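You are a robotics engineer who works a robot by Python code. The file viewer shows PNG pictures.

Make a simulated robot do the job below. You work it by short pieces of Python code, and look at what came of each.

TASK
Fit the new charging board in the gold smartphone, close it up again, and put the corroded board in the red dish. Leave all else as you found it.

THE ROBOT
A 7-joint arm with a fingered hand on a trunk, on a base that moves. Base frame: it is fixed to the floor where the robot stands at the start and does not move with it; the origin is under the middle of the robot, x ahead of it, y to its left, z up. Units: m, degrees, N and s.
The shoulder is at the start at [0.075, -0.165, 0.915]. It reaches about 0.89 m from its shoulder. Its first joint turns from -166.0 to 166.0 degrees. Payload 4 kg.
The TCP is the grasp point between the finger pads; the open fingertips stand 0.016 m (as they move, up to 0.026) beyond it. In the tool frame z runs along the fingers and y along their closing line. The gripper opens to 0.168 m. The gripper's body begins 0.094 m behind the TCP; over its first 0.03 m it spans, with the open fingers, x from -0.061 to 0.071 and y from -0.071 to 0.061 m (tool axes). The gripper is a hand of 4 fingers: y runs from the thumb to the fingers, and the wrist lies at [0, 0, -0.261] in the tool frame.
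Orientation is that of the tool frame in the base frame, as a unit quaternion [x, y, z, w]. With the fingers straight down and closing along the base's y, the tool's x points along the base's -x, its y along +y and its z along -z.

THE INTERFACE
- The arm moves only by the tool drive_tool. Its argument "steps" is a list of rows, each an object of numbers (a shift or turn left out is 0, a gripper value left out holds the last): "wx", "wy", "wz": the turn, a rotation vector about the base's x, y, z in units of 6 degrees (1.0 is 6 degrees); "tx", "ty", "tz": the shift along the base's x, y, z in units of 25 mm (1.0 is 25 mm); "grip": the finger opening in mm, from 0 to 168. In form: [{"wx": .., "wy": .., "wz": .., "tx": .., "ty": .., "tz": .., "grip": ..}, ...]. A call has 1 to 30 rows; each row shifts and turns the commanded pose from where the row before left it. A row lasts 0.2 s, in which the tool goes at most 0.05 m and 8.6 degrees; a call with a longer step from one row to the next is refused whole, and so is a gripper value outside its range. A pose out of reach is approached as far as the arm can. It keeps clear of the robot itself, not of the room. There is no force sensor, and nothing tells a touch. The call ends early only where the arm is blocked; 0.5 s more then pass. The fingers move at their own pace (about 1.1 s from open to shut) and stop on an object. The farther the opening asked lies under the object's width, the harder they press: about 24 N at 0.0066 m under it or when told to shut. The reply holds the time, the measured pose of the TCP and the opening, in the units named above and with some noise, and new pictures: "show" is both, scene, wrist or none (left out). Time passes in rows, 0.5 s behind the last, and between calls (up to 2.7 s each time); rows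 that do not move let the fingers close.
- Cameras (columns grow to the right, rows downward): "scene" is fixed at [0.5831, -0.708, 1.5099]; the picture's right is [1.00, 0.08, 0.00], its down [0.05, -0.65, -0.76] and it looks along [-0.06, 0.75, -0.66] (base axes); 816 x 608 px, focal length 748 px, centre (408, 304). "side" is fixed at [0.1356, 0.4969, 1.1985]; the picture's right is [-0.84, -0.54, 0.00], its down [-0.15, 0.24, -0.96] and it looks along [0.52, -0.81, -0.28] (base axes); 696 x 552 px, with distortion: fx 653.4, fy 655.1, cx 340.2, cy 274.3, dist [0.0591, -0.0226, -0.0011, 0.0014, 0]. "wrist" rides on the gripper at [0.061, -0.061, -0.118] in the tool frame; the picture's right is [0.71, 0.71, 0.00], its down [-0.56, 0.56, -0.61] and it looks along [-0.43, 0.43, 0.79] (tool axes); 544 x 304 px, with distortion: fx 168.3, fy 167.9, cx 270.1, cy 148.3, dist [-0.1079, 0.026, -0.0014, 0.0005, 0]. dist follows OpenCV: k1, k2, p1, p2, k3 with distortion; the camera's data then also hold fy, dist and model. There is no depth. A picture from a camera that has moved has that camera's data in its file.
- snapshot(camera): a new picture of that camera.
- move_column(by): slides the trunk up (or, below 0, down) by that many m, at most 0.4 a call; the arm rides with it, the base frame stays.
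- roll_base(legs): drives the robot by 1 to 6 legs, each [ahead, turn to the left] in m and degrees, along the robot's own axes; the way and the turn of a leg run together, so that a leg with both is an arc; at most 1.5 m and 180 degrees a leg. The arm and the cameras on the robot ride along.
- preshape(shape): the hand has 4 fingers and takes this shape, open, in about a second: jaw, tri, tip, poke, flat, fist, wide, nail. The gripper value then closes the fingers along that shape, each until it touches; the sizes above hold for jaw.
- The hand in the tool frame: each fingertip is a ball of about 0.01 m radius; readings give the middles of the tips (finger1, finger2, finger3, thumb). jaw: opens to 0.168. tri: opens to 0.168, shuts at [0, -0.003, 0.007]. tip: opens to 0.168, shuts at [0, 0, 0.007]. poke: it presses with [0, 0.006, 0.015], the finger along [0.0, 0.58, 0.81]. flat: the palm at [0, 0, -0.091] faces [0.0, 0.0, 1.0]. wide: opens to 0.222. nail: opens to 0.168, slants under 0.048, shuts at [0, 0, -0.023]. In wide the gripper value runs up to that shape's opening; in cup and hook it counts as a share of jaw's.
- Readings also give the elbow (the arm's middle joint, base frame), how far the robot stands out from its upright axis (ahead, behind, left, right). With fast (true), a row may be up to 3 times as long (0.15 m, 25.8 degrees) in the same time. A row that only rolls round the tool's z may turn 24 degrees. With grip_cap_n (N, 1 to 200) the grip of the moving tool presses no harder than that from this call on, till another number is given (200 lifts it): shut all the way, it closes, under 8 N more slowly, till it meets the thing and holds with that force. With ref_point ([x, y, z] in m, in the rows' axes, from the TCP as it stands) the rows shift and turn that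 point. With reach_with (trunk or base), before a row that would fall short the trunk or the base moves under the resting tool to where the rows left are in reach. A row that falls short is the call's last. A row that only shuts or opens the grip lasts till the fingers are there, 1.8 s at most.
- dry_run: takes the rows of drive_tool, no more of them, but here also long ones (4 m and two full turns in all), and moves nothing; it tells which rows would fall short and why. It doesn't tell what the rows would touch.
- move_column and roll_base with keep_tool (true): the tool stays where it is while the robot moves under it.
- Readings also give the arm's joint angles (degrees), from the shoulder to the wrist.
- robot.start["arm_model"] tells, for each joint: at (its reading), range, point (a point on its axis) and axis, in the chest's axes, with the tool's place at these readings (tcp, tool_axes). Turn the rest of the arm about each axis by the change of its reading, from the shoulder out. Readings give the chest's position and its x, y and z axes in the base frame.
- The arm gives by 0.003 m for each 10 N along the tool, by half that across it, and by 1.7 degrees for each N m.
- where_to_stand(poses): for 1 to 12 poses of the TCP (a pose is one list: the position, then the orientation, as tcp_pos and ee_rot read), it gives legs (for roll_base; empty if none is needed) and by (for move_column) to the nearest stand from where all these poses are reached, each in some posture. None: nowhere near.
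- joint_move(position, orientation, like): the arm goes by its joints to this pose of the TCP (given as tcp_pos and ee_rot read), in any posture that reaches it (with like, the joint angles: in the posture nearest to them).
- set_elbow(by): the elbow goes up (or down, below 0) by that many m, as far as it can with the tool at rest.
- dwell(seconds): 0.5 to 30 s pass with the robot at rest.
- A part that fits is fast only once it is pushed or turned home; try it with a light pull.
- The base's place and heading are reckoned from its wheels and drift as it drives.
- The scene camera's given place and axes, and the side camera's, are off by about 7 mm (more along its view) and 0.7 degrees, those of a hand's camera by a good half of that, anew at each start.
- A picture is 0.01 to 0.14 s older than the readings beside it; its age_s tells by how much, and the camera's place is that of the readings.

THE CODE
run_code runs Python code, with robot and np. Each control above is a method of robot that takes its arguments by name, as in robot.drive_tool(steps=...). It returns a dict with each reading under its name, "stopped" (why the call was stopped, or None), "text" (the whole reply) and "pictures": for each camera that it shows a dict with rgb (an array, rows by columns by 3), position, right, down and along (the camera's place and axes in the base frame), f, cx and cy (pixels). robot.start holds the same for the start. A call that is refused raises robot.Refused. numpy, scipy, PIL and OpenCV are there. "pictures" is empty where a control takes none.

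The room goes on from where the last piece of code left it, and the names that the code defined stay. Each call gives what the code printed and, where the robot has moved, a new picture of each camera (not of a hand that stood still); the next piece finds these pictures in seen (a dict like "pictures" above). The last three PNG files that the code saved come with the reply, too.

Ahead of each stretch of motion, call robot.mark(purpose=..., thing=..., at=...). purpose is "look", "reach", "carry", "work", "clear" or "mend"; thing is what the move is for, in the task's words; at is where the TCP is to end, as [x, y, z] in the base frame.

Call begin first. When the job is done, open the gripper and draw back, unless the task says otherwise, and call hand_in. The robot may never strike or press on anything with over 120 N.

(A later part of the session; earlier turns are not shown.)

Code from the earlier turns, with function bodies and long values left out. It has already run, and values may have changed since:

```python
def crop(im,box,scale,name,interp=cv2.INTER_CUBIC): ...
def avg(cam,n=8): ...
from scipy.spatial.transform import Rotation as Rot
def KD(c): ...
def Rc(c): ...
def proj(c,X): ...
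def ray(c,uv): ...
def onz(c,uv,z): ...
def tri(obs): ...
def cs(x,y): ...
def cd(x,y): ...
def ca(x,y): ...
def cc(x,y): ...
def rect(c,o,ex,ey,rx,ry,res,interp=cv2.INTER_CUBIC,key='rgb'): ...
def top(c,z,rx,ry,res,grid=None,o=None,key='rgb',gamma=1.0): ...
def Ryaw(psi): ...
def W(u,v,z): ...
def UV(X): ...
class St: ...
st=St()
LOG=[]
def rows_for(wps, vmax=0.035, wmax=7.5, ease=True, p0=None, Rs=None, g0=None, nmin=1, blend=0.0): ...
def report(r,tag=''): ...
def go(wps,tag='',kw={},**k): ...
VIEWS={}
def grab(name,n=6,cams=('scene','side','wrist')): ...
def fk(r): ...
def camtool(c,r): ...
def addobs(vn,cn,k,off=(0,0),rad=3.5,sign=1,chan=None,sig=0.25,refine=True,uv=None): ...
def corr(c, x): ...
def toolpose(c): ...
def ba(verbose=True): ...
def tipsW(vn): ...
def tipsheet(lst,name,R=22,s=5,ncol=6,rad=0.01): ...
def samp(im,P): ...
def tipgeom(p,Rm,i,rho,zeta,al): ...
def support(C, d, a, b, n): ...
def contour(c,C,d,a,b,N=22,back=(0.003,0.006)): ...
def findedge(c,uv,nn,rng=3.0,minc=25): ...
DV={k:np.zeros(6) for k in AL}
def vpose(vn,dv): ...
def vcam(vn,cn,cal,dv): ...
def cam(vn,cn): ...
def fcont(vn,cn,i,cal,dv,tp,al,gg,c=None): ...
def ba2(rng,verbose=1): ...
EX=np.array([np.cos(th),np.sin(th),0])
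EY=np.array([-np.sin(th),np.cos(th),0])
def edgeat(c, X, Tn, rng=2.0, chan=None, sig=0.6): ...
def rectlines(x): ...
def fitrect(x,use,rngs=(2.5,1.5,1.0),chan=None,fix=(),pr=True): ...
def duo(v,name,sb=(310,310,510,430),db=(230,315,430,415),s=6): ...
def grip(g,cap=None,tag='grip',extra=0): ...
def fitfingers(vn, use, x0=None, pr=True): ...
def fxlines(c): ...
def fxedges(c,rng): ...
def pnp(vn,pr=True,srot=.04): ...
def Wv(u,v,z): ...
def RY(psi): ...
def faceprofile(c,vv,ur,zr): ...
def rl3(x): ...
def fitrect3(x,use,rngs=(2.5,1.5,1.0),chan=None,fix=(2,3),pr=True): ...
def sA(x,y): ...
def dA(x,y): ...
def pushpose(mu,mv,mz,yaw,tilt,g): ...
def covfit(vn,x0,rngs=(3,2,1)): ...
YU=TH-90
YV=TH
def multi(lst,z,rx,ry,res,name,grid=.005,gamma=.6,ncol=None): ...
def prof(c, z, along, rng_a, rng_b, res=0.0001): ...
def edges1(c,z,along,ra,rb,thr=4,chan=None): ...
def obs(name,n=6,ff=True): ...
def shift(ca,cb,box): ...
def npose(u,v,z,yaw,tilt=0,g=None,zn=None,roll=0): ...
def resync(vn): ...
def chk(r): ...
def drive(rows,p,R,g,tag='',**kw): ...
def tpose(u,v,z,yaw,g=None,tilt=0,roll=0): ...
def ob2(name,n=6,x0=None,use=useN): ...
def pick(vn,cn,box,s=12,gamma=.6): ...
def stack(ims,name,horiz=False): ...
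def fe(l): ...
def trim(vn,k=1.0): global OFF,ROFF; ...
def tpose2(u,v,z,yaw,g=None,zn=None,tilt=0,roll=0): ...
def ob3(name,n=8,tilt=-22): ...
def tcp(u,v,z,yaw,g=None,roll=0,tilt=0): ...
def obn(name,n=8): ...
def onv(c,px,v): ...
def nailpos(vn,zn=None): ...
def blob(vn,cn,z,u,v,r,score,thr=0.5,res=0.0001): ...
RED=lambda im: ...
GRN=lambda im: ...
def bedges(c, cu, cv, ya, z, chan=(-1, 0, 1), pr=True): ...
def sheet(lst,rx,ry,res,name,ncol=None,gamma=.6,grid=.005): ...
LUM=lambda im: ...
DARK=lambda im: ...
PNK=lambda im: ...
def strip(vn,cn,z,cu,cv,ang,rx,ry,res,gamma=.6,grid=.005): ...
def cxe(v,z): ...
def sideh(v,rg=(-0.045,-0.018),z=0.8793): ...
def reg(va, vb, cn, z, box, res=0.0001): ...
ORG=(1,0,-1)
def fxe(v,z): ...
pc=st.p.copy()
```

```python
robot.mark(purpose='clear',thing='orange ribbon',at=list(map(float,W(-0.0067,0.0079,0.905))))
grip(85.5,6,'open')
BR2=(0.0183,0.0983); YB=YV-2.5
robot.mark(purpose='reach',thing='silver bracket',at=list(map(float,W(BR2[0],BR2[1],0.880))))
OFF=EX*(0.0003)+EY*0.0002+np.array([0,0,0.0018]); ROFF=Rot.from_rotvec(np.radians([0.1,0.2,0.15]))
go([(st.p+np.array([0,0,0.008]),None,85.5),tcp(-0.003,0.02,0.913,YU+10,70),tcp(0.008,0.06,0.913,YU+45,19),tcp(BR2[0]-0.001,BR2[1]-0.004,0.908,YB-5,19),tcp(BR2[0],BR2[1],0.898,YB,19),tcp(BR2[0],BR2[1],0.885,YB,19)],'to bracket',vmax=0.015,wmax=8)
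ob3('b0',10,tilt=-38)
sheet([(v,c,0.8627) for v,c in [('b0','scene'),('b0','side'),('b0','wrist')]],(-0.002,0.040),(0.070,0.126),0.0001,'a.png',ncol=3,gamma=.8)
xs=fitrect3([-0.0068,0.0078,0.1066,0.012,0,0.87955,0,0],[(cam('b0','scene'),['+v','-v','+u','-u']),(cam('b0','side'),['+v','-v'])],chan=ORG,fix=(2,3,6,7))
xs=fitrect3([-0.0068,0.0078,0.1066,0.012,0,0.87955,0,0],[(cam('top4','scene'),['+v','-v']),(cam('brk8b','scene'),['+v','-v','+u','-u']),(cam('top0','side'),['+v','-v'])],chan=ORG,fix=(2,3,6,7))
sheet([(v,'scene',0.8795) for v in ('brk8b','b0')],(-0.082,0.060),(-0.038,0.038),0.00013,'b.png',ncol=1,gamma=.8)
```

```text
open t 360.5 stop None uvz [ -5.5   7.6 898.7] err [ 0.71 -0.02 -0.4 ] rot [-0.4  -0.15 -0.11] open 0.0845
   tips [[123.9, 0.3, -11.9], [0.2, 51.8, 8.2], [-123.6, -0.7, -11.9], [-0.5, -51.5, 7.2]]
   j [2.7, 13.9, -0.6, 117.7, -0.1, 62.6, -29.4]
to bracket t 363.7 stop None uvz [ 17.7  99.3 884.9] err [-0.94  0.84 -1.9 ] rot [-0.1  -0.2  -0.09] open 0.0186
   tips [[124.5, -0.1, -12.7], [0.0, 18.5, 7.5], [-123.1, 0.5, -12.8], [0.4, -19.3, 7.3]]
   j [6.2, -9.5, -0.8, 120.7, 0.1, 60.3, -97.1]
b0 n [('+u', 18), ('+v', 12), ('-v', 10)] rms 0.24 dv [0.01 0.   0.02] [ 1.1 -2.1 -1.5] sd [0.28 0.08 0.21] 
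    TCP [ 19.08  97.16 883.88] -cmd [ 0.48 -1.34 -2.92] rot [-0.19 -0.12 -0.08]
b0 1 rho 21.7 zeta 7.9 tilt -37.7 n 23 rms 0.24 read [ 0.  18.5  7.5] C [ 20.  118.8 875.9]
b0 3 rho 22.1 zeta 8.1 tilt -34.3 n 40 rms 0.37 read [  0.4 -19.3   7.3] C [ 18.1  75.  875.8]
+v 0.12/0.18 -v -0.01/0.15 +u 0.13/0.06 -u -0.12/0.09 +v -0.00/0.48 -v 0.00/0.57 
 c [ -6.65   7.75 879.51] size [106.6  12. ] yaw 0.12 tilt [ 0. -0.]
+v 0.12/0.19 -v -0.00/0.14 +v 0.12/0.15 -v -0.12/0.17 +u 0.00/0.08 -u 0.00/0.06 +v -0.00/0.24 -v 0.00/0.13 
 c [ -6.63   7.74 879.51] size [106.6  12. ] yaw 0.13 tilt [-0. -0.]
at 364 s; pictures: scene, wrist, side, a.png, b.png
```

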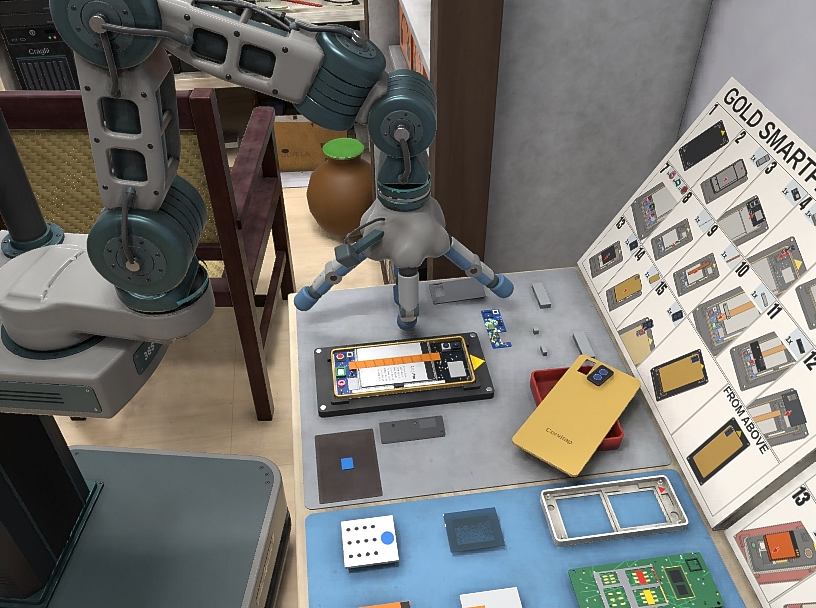

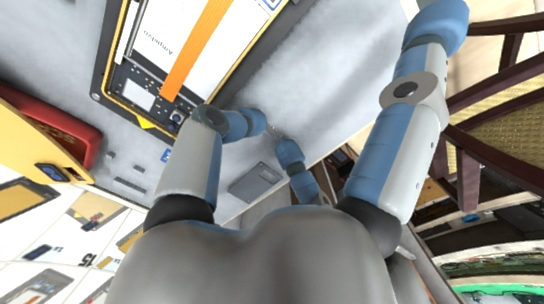

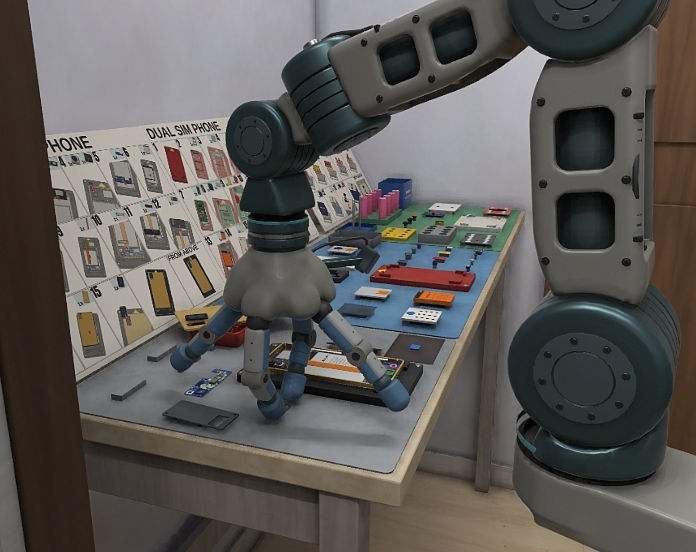

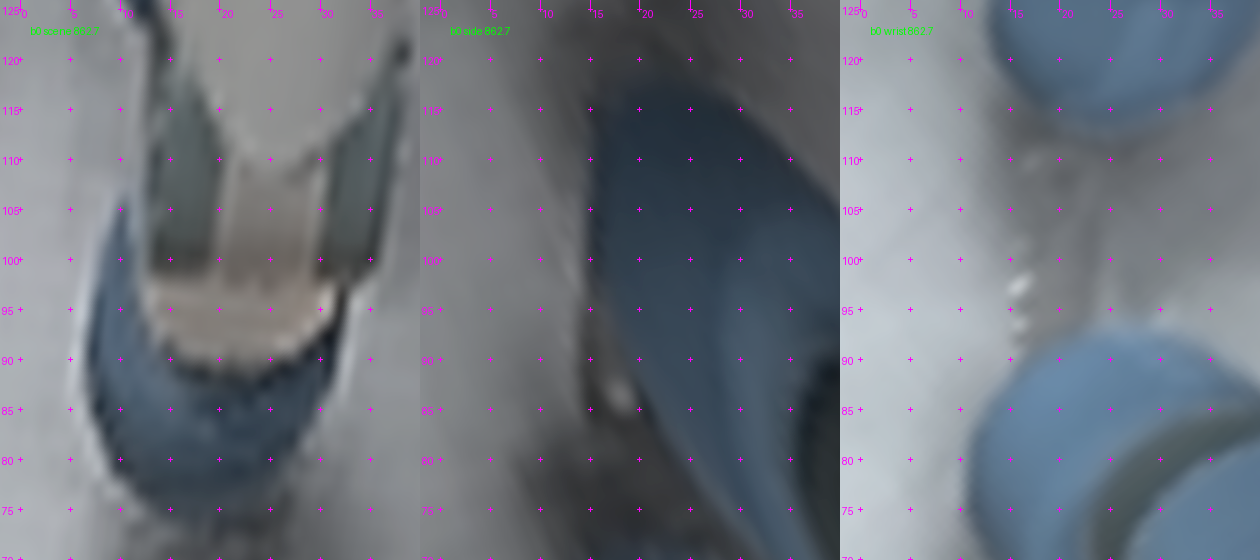

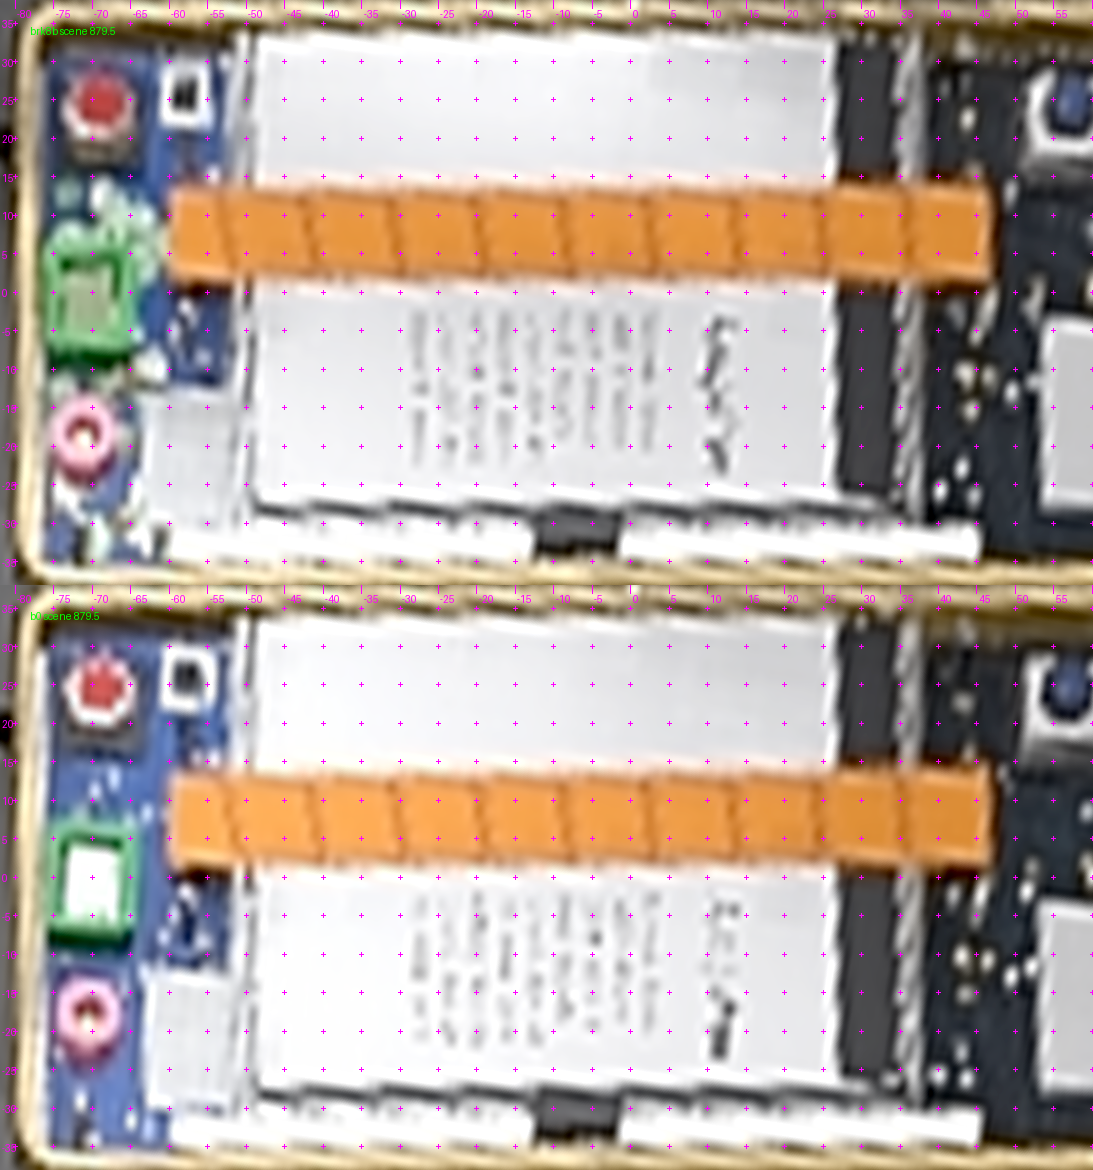

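```python
go([(st.p+np.array([0,0,-0.0062])+EX*0.0004,None,None)],'down',vmax=0.003)
ob3('b1',6,tilt=-38)
grip(0,4,'grip',extra=1)
ob3('b2',6,tilt=-38)
t=np.array(st.last['fingertips'])*1000
if t[1,1]-t[3,1]>25:
    robot.mark(purpose='carry',thing='silver bracket',at=list(map(float,W(-0.0576,0.0082,0.897))))
    go([(st.p+np.array([0,0,0.008]),None,None)],'lift',vmax=0.003)
    ob3('b3',8,tilt=-38); dz=UV(vpose('b3',DV['b3'])[0])[2]-UV(vpose('b2',DV['b2'])[0])[2]
    sheet([(v,c,0.8627+d) for v,d in (('b2',0),('b3',dz)) for c in ('side','wrist')],(-0.002,0.040),(0.070,0.126),0.00011,'a.png',ncol=4,gamma=.8)
```

```text
down t 364.9 stop None uvz [ 18.9  97.8 880.6] err [-0.14 -0.67  0.  ] rot [-0.1  -0.2  -0.09] open 0.0187
   tips [[124.5, -0.1, -12.7], [0.0, 18.5, 7.5], [-123.1, 0.5, -12.8], [0.4, -19.3, 7.3]]
   j [6.3, -9.5, -0.2, 121.1, 0.1, 59.1, -97.2]
b1 n [('+u', 18), ('+v', 10), ('-v', 10)] rms 0.15 dv [0.01 0.   0.01] [ 0.8 -1.9 -1.5] sd [0.26 0.07 0.19] 
    TCP [ 20.08  96.61 878.06] -cmd [ 1.08 -1.89 -2.54] rot [-0.25 -0.24 -0.11]
b1 1 rho 21.3 zeta 8.0 tilt -40.6 n 24 rms 0.28 read [ 0.  18.5  7.5] C [ 21.  117.9 870. ]
b1 3 rho 21.4 zeta 8.3 tilt -40.0 n 39 rms 0.29 read [  0.4 -19.3   7.3] C [ 19.2  75.2 869.9]
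grip t 365.8 stop None uvz [ 18.9  97.4 880.8] err [-0.13 -1.08  0.2 ] rot [-0.1  -0.2  -0.09] open 0.011
   tips [[120.9, 0.3, -9.6], [0.2, 15.1, 6.8], [-120.0, 0.1, -10.1], [-0.4, -15.0, 7.4]]
   j [6.3, -9.5, -0.2, 121.1, 0.1, 59.2, -97.2]
b2 n [('+u', 18), ('+v', 9), ('-v', 10)] rms 0.22 dv [0.01 0.01 0.02] [ 0.8 -2.  -1.4] sd [0.29 0.09 0.21] 
    TCP [ 20.05  96.19 878.38] -cmd [ 1.05 -2.31 -2.22] rot [-0.24 -0.27 -0.14]
b2 1 rho 18.2 zeta 8.7 tilt -35.4 n 26 rms 0.31 read [ 0.2 15.1  6.8] C [ 20.9 114.4 869.7]
b2 3 rho 17.4 zeta 8.4 tilt -42.6 n 38 rms 0.34 read [ -0.4 -15.    7.4] C [ 19.3  78.8 870. ]
lift t 367.1 stop None uvz [ 19.   98.9 889. ] err [0.   0.43 0.4 ] rot [-0.1  -0.2  -0.09] open 0.0111
   tips [[106.3, -0.6, 0.1], [0.2, 15.1, 6.8], [-107.3, 0.4, -0.5], [-0.4, -15.0, 7.4]]
   j [6.2, -9.5, -1.0, 120.3, 0.1, 60.7, -97.0]
b3 n [('+u', 19), ('+v', 1), ('-v', 10)] rms 0.1 dv [-0.    0.   -0.01] [-0.5 -2.5 -0.4] sd [0.49 0.18 0.41] 
    TCP [ 17.68  98.77 887.88] -cmd [-1.32  0.27 -0.72] rot [-0.22 -0.1  -0.07]
b3 1 rho 18.3 zeta 8.3 tilt -36.3 n 32 rms 0.33 read [ 0.2 15.1  6.8] C [ 18.4 117.  879.6]
b3 3 rho 17.9 zeta 8.2 tilt -33.2 n 55 rms 0.36 read [ -0.4 -15.    7.4] C [ 16.9  80.9 879.7]
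at 367 s; pictures: scene, wrist, side, a.png
```

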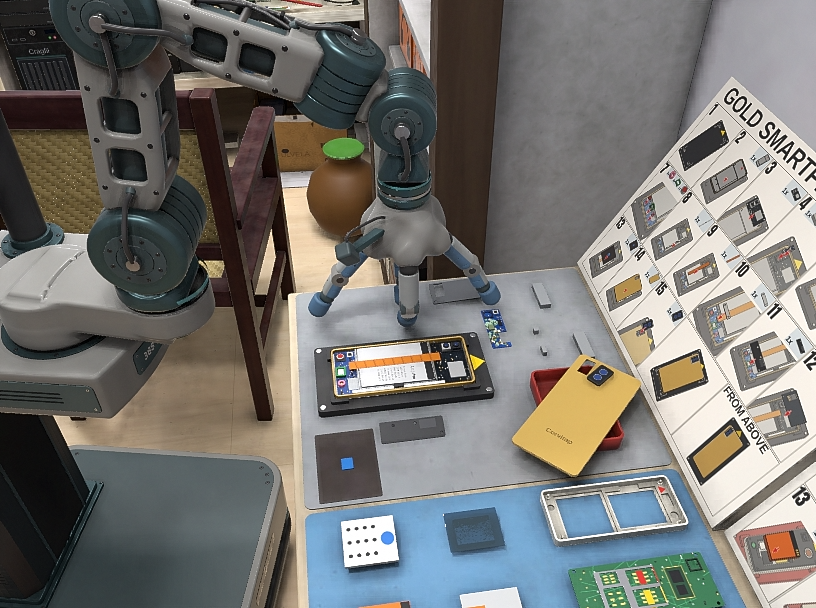

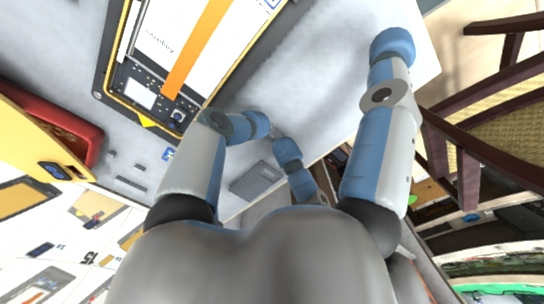

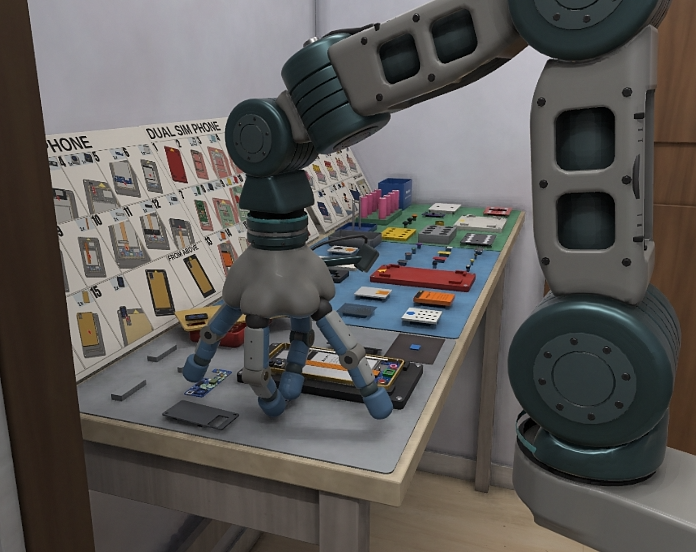

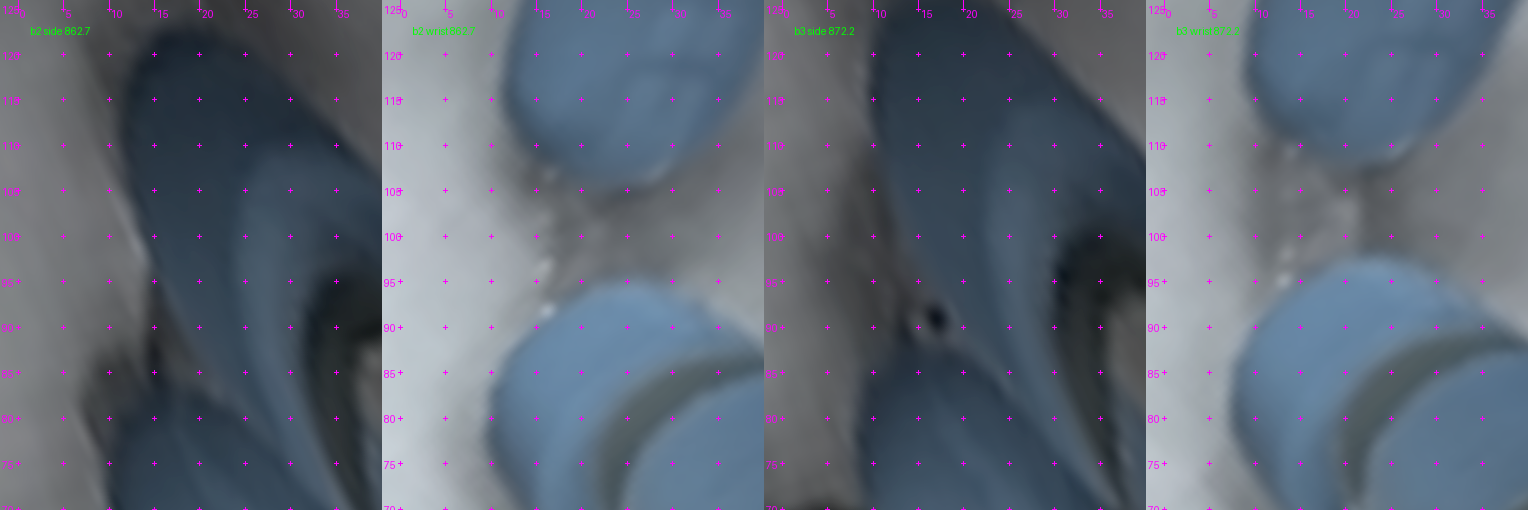

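```python
OFF=EX*(0.0001)+EY*(-0.0001)+np.array([0,0,0.0017]); ROFF=Rot.from_rotvec(np.radians([-0.05,0.3,0.1]))
BS=(-0.0574,0.0082)
go([tcp(0.016,0.096,0.903,YB),tcp(0.006,0.084,0.911,YB+0.5),tcp(BS[0]+0.005,BS[1]+0.006,0.911,YV),tcp(BS[0],BS[1],0.907,YV),tcp(BS[0],BS[1],0.9022,YV)],'carry',vmax=0.016)
ob3('b4',12,tilt=-38); zz=UV(vpose('b4',DV['b4'])[0])[2]-0.0175
sheet([('brk6',c,0.8883) for c in ('scene','side','wrist')]+[('b4',c,zz) for c in ('scene','side','wrist')],(-0.074,-0.040),(-0.018,0.032),0.00007,'a.png',ncol=3,gamma=.7,grid=.002)
```

```text
carry t 369.6 stop None uvz [-57.9   8.5 901.9] err [-0.58  0.38 -2.  ] rot [-0.09 -0.09 -0.46] open 0.0111
   tips [[106.3, -0.6, 0.1], [0.2, 15.1, 6.8], [-107.3, 0.4, -0.5], [-0.4, -15.0, 7.4]]
   j [20.0, -9.1, -10.9, 127.4, 0.2, 63.7, -113.5]
b4 n [('-u', 25), ('+v', 20), ('-v', 18)] rms 0.14 dv [-0.    0.   -0.02] [-0.3 -1.4 -0.5] sd [0.08 0.11 0.26] 
    TCP [-57.9    8.52 902.15] -cmd [-0.6   0.42 -1.75] rot [ 0.04 -0.22 -0.45]
b4 1 rho 18.2 zeta 10.5 tilt -29.6 n 12 rms 0.29 read [ 0.2 15.1  6.8] C [-57.8  26.7 891.6]
b4 3 rho 18.0 zeta 7.5 tilt -41.0 n 42 rms 0.27 read [ -0.4 -15.    7.4] C [-58.   -9.4 894.7]
at 370 s; pictures: scene, wrist, side, a.png
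```

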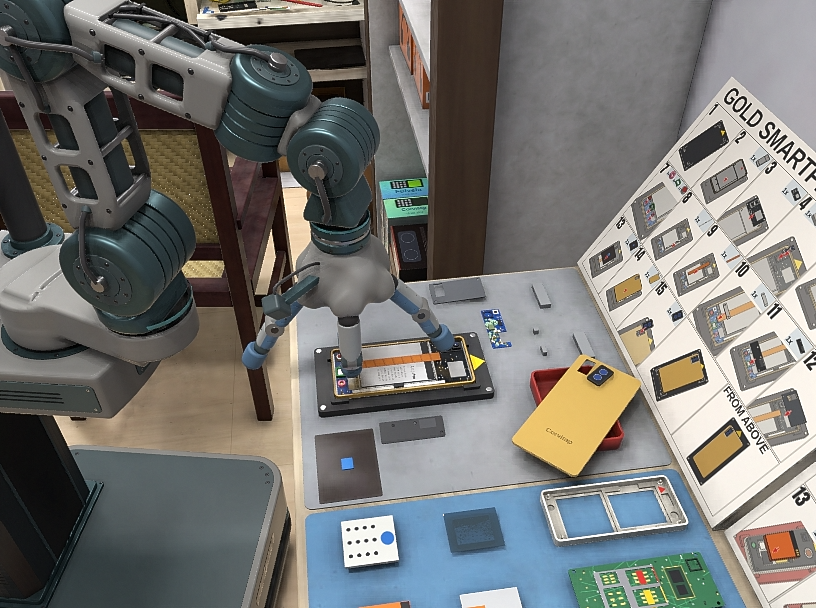

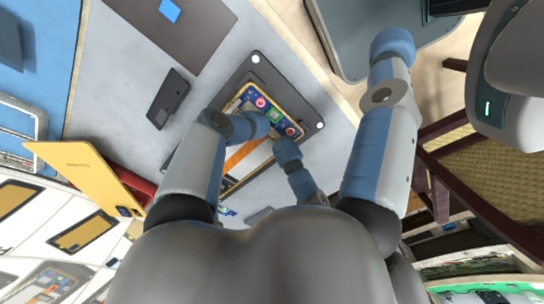

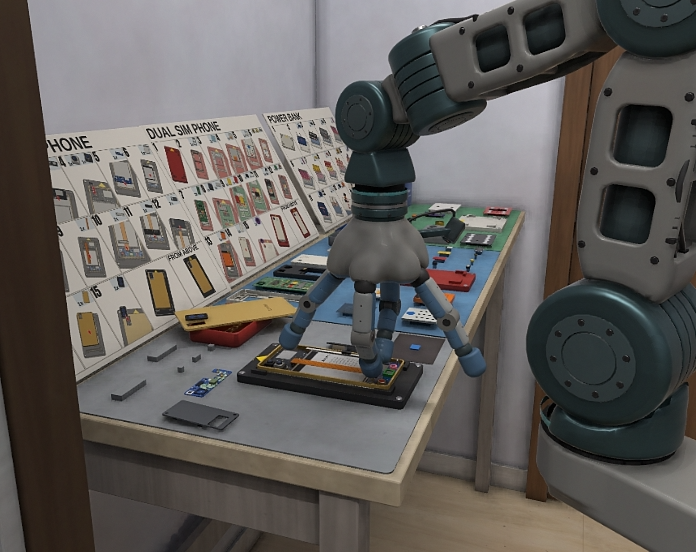

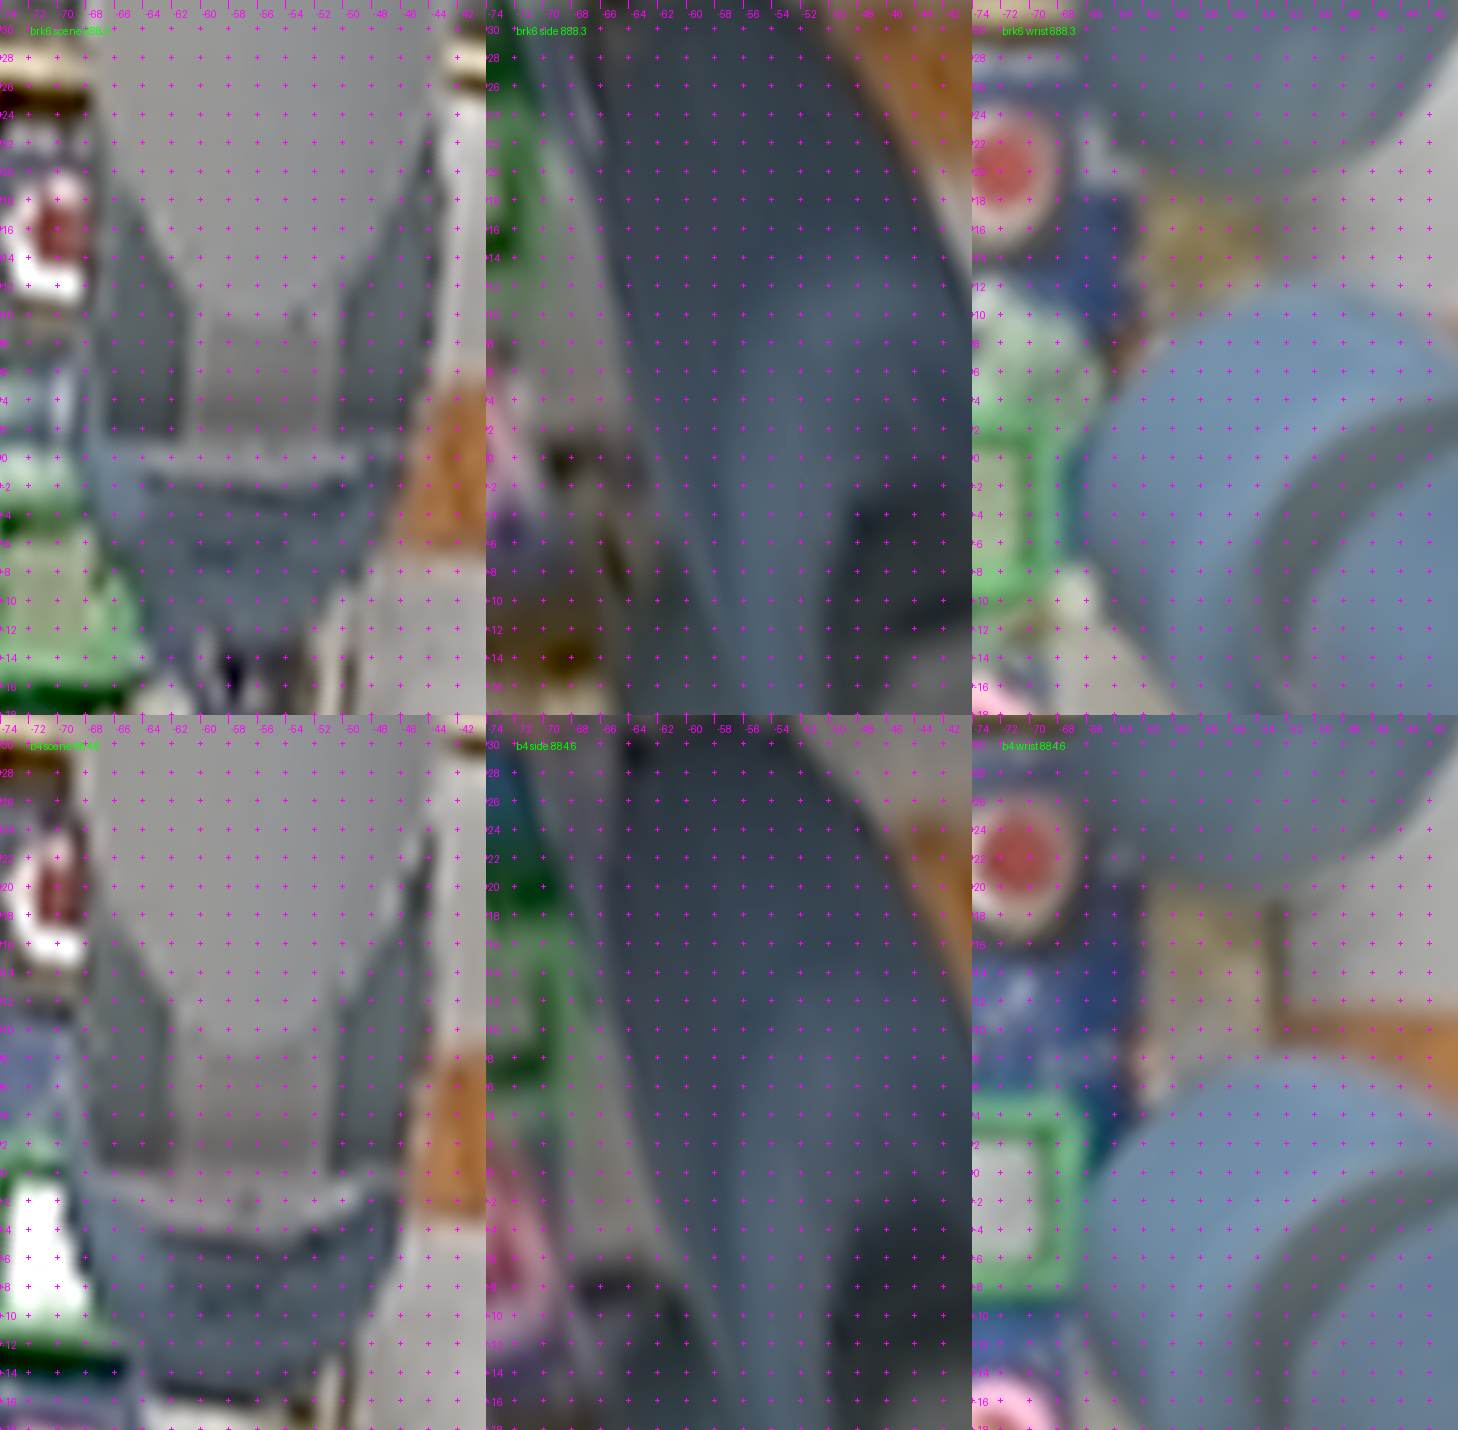

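```python
def bre(v,z,rgs=((0.0075,0.010),(0.011,0.014),(0.015,0.018))):
    for rg in rgs: print(v,round(z*1000,1),rg,fe(edges1(cam(v,'wrist'),z,'v',rg,(-0.066,-0.050),thr=7)),fe(edges1(cam(v,'wrist'),z,'v',rg,(-0.066,-0.050),thr=7,chan=(1,0,-1))))
bre('brk0',0.8803); bre('brk4',0.8803); bre('b4',zz)
sheet([(v,'wrist',z) for v,z in [('brk0',0.8803),('brk4',0.8803),('brk5',0.8803),('b4',zz)]],(-0.068,-0.048),(-0.002,0.028),0.00005,'a.png',ncol=4,gamma=.8,grid=.002)
```

```text
brk0 880.3 (0.0075, 0.01) [(-65.0, -7), (-63.7, 13), (-62.3, 11), (-53.8, -15)] [(-53.8, 31)]
brk0 880.3 (0.011, 0.014) [(-63.8, -31), (-62.1, 29), (-54.0, -19)] [(-61.9, 14), (-53.6, 16)]
brk0 880.3 (0.015, 0.018) [(-62.3, 41), (-60.0, -8), (-56.1, 11), (-54.0, -27), (-52.5, 12), (-51.3, -20), (-50.3, 17)] [(-62.1, 21), (-52.9, -7)]
brk4 880.3 (0.0075, 0.01) [(-64.9, -13), (-62.1, 21), (-53.8, -13)] [(-53.8, 33)]
brk4 880.3 (0.011, 0.014) [(-64.0, -27), (-62.1, 33), (-54.1, -22)] [(-62.1, 13), (-54.0, 15)]
brk4 880.3 (0.015, 0.018) [(-62.4, 33), (-56.5, 11), (-54.2, -22), (-52.7, 17), (-51.3, -35), (-50.3, 10)] [(-62.2, 21), (-52.0, -8)]
b4 884.6 (0.0075, 0.01) [(-64.1, -16), (-62.3, 35), (-53.4, -14)] [(-63.4, 27), (-60.4, -10)]
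b4 884.6 (0.011, 0.014) [(-61.9, 27), (-57.6, 7), (-53.5, -37), (-51.8, 24)] [(-62.3, 22)]
b4 884.6 (0.015, 0.018) [(-61.8, 25), (-53.6, -20), (-51.8, 30)] [(-65.6, -8), (-62.1, 20), (-52.7, -8)]
at 370 s; pictures: a.png
```

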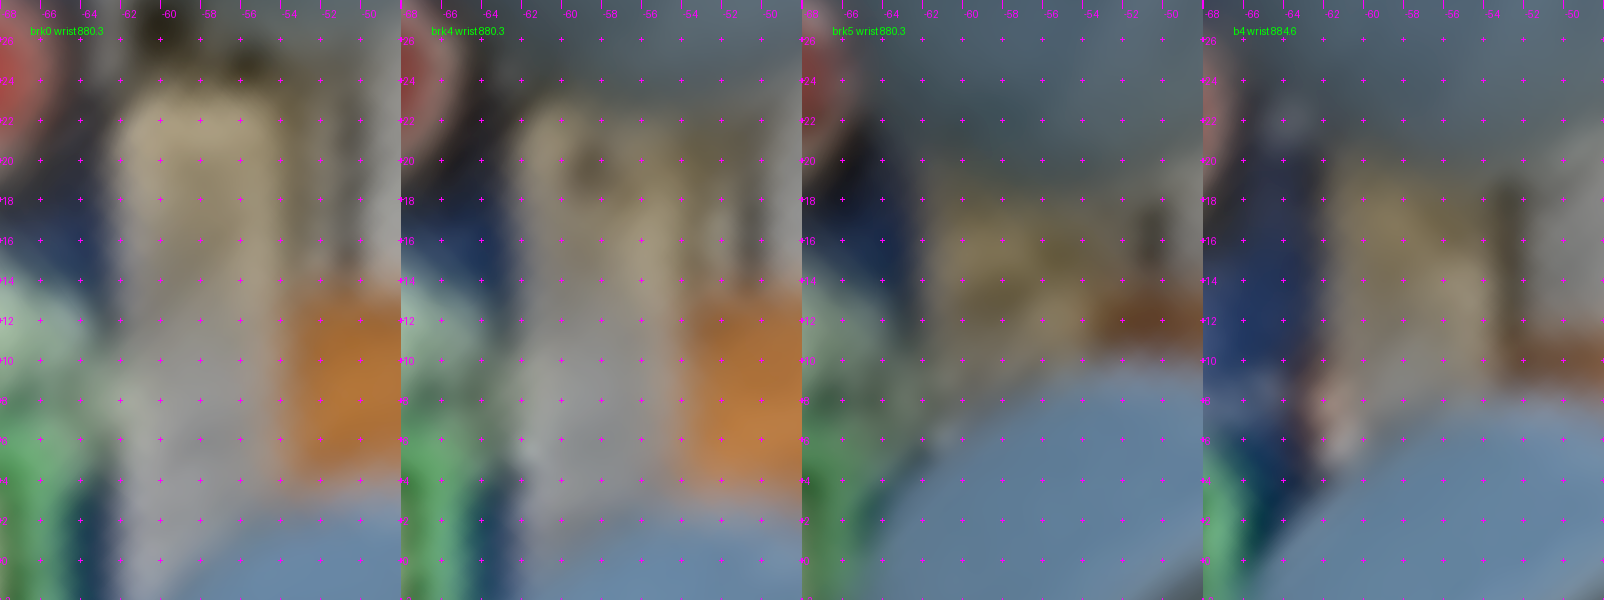

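```python
R1=Rot.from_rotvec([0,0,np.radians(0.4)])*st.R
go([(st.p+np.array([0,0,-0.0019])-EX*0.0003-EY*0.0004,R1,None)],'align',vmax=0.001)
ob3('b5',12,tilt=-38); zz=UV(vpose('b5',DV['b5'])[0])[2]-0.0175; bre('b5',zz)
```

```text
align t 370.7 stop None uvz [-57.5   8.1 900.9] err [ 0.14  0.38 -1.1 ] rot [ 0.02 -0.07 -0.41] open 0.0111
   tips [[106.3, -0.6, 0.1], [0.2, 15.1, 6.8], [-107.3, 0.4, -0.5], [-0.4, -15.0, 7.4]]
   j [20.1, -9.2, -10.7, 127.6, 0.3, 63.2, -114.0]
b5 n [('-u', 24), ('+v', 20), ('-v', 18)] rms 0.17 dv [-0.    0.01 -0.02] [-1.   0.3 -0.5] sd [0.08 0.12 0.26] 
    TCP [-57.78   7.75 900.11] -cmd [-0.18  0.05 -1.89] rot [-0.08 -0.24 -0.34]
b5 1 rho 18.7 zeta 8.1 tilt -28.4 n 17 rms 0.21 read [ 0.2 15.1  6.8] C [-57.8  26.4 891.9]
b5 3 rho 18.3 zeta 7.0 tilt -41.3 n 42 rms 0.34 read [ -0.4 -15.    7.4] C [-57.7 -10.6 893.2]
b5 882.6 (0.0075, 0.01) [(-63.4, -15), (-61.6, 41), (-53.2, -20)] [(-62.5, 17)]
b5 882.6 (0.011, 0.014) [(-65.7, -8), (-61.6, 26), (-57.3, 8), (-52.8, -25), (-50.6, 18)] [(-61.9, 23)]
b5 882.6 (0.015, 0.018) [(-62.0, 29), (-57.1, -8), (-52.4, -23), (-50.7, 33)] [(-61.9, 21)]
at 371 s; pictures: scene, wrist, side
```

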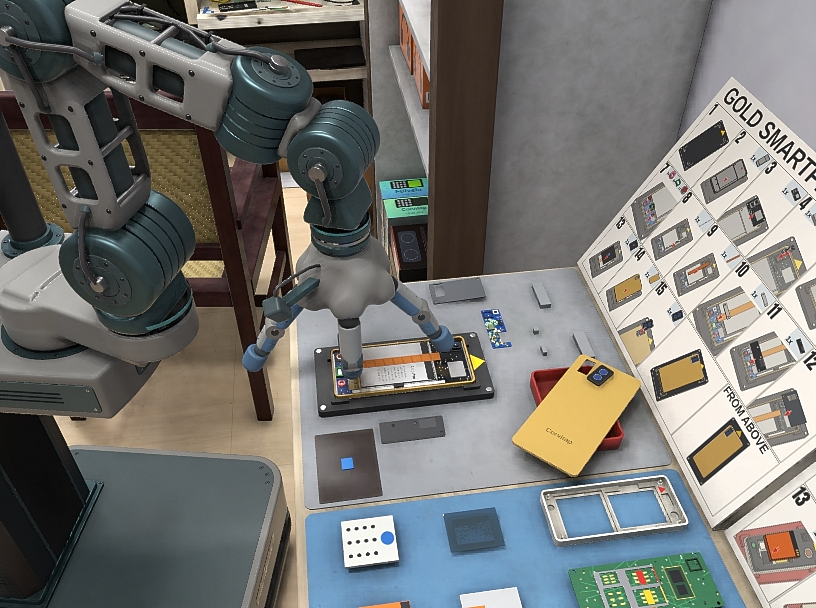

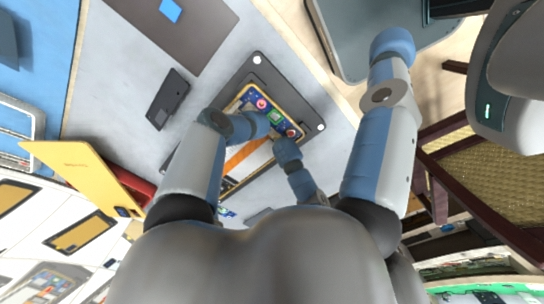

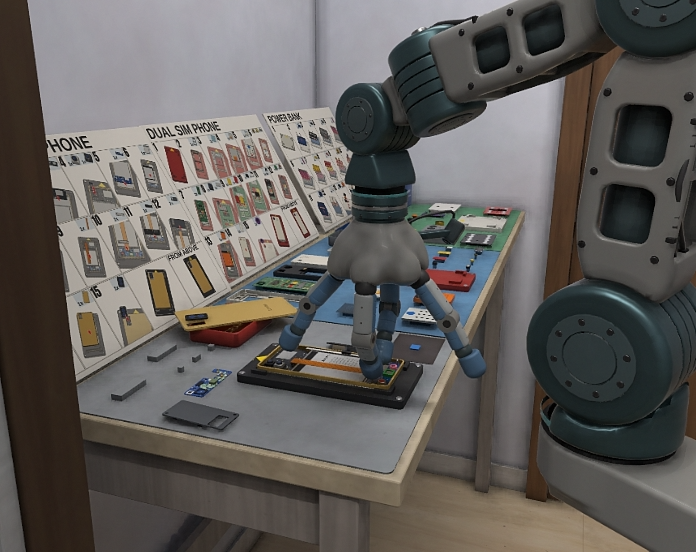

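```python
go([(st.p+np.array([0,0,-0.0002])-EX*0.0005+EY*0.0002,None,None)],'align',vmax=0.001)
ob3('b6',10,tilt=-38); p6=UV(vpose('b6',DV['b6'])[0])*1000; zz=p6[2]/1000-0.0175; bre('b6',zz)
if abs(p6[0]+58.15)<0.35 and abs(p6[1]-8.05)<0.4:
    go([(st.p+np.array([0,0,-(p6[2]-897.6)/1000]),None,None)],'down',vmax=0.001)
    ob3('b7',10,tilt=-38); bre('b7',0.8803)
    sheet([(v,'wrist',z) for v,z in [('brk4',0.8803),('brk5',0.8803),('b6',zz),('b7',0.8803)]],(-0.068,-0.048),(-0.002,0.028),0.00005,'a.png',ncol=4,gamma=.8,grid=.002)
```

```text
align t 371.2 stop None uvz [-59.3   7.7 900.1] err [-1.2  -0.23 -1.7 ] rot [ 0.02 -0.07 -0.41] open 0.0111
   tips [[106.3, -0.6, 0.1], [0.2, 15.1, 6.8], [-107.3, 0.4, -0.5], [-0.4, -15.0, 7.4]]
   j [20.2, -9.2, -10.9, 127.8, 0.3, 63.2, -114.1]
b6 n [('-u', 25), ('+v', 20), ('-v', 17)] rms 0.15 dv [-0.   -0.   -0.01] [ 0.5 -0.5 -1.3] sd [0.08 0.11 0.26] 
    TCP [-58.72   7.92 900.32] -cmd [-0.62  0.02 -1.48] rot [-0.07 -0.13 -0.41]
b6 1 rho 18.6 zeta 8.6 tilt -30.4 n 16 rms 0.24 read [ 0.2 15.1  6.8] C [-58.8  26.5 891.7]
b6 3 rho 18.2 zeta 7.4 tilt -41.4 n 34 rms 0.32 read [ -0.4 -15.    7.4] C [-58.7 -10.3 892.9]
b6 882.8 (0.0075, 0.01) [(-62.5, 35), (-54.2, -20)] [(-63.1, 15)]
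b6 882.8 (0.011, 0.014) [(-62.7, 27), (-58.3, 8), (-54.7, -14), (-52.6, -23), (-50.8, 23)] [(-63.0, 24)]
b6 882.8 (0.015, 0.018) [(-62.9, 29), (-58.2, -7), (-52.3, -19), (-50.7, 37)] [(-62.7, 21), (-54.8, -8)]
at 371 s; pictures: scene, wrist, side
```

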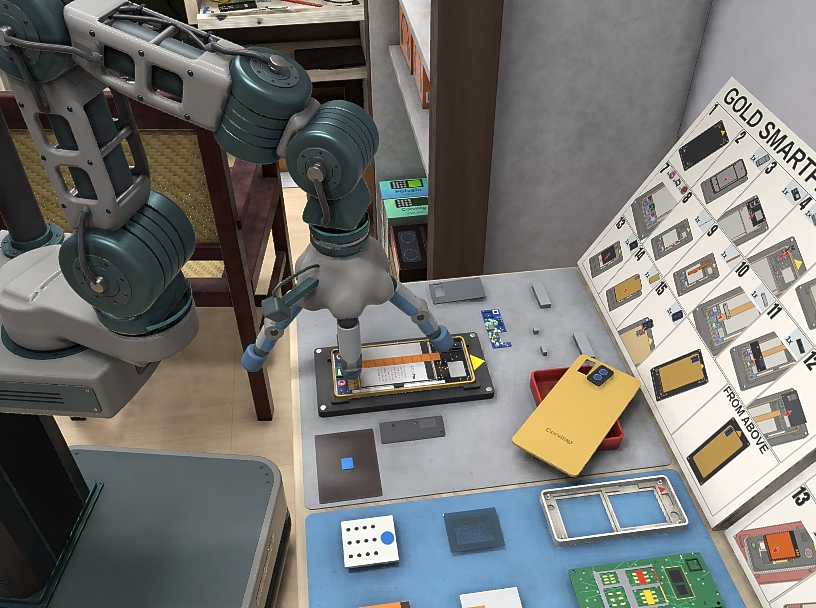

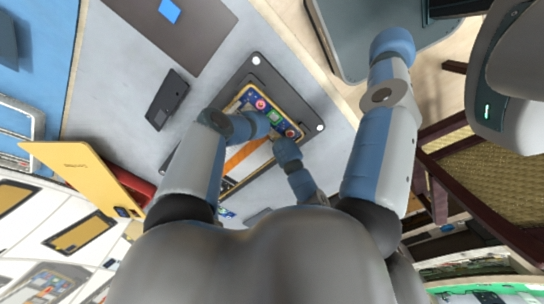

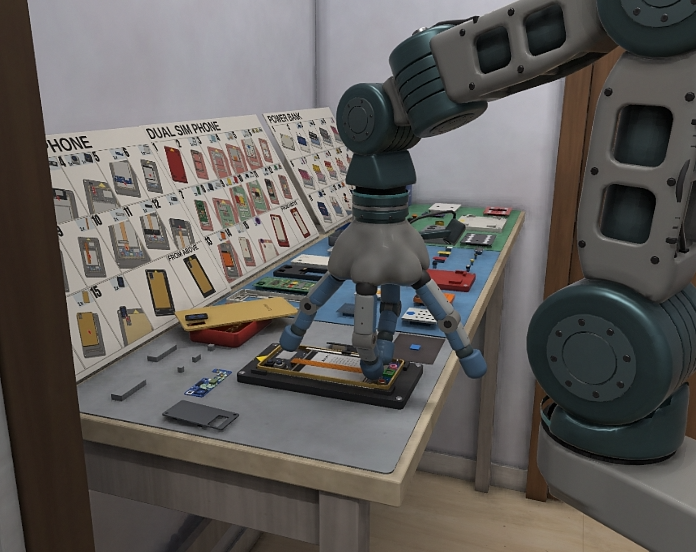

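```python
go([(st.p+np.array([0,0,-0.0003])+EX*0.0002,None,None),(st.p+np.array([0,0,-0.0012])+EX*0.0002,None,None)],'down',vmax=0.0007)
ob3('b7',10,tilt=-38); p7=UV(vpose('b7',DV['b7'])[0])*1000; zz7=p7[2]/1000-0.0175; bre('b7',zz7)
sheet([(v,'wrist',z) for v,z in [('brk4',0.8803),('b5',0.8826),('b6',zz),('b7',zz7)]],(-0.068,-0.048),(-0.002,0.028),0.00005,'a.png',ncol=4,gamma=.8,grid=.002)
```

```text
down t 372.1 stop None uvz [-59.3   7.6 898.4] err [-1.42 -0.32 -2.2 ] rot [ 0.02 -0.07 -0.41] open 0.0111
   tips [[106.3, -0.6, 0.1], [0.2, 15.1, 6.8], [-107.3, 0.4, -0.5], [-0.4, -15.0, 7.4]]
   j [20.2, -9.2, -10.8, 128.0, 0.3, 63.0, -114.1]
b7 n [('-u', 23), ('+v', 21), ('-v', 17)] rms 0.16 dv [-0.    0.   -0.02] [-0.1 -0.9  0.2] sd [0.08 0.11 0.25] 
    TCP [-58.59   7.87 898.94] -cmd [-0.69 -0.03 -1.66] rot [-0.13 -0.14 -0.34]
b7 1 rho 18.5 zeta 8.0 tilt -36.8 n 16 rms 0.20 read [ 0.2 15.1  6.8] C [-58.7  26.3 890.9]
b7 3 rho 18.4 zeta 7.2 tilt -40.3 n 39 rms 0.35 read [ -0.4 -15.    7.4] C [-58.6 -10.5 891.8]
b7 881.4 (0.0075, 0.01) [(-64.2, -8), (-62.4, 32), (-54.1, -20)] [(-62.7, 15)]
b7 881.4 (0.011, 0.014) [(-62.6, 28), (-58.1, 8), (-54.4, -25), (-51.8, -16), (-50.4, 17)] [(-62.9, 23)]
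b7 881.4 (0.015, 0.018) [(-62.8, 30), (-58.0, -7), (-52.0, -18), (-50.5, 37)] [(-62.7, 21), (-52.5, -8)]
at 372 s; pictures: scene, wrist, side, a.png
```

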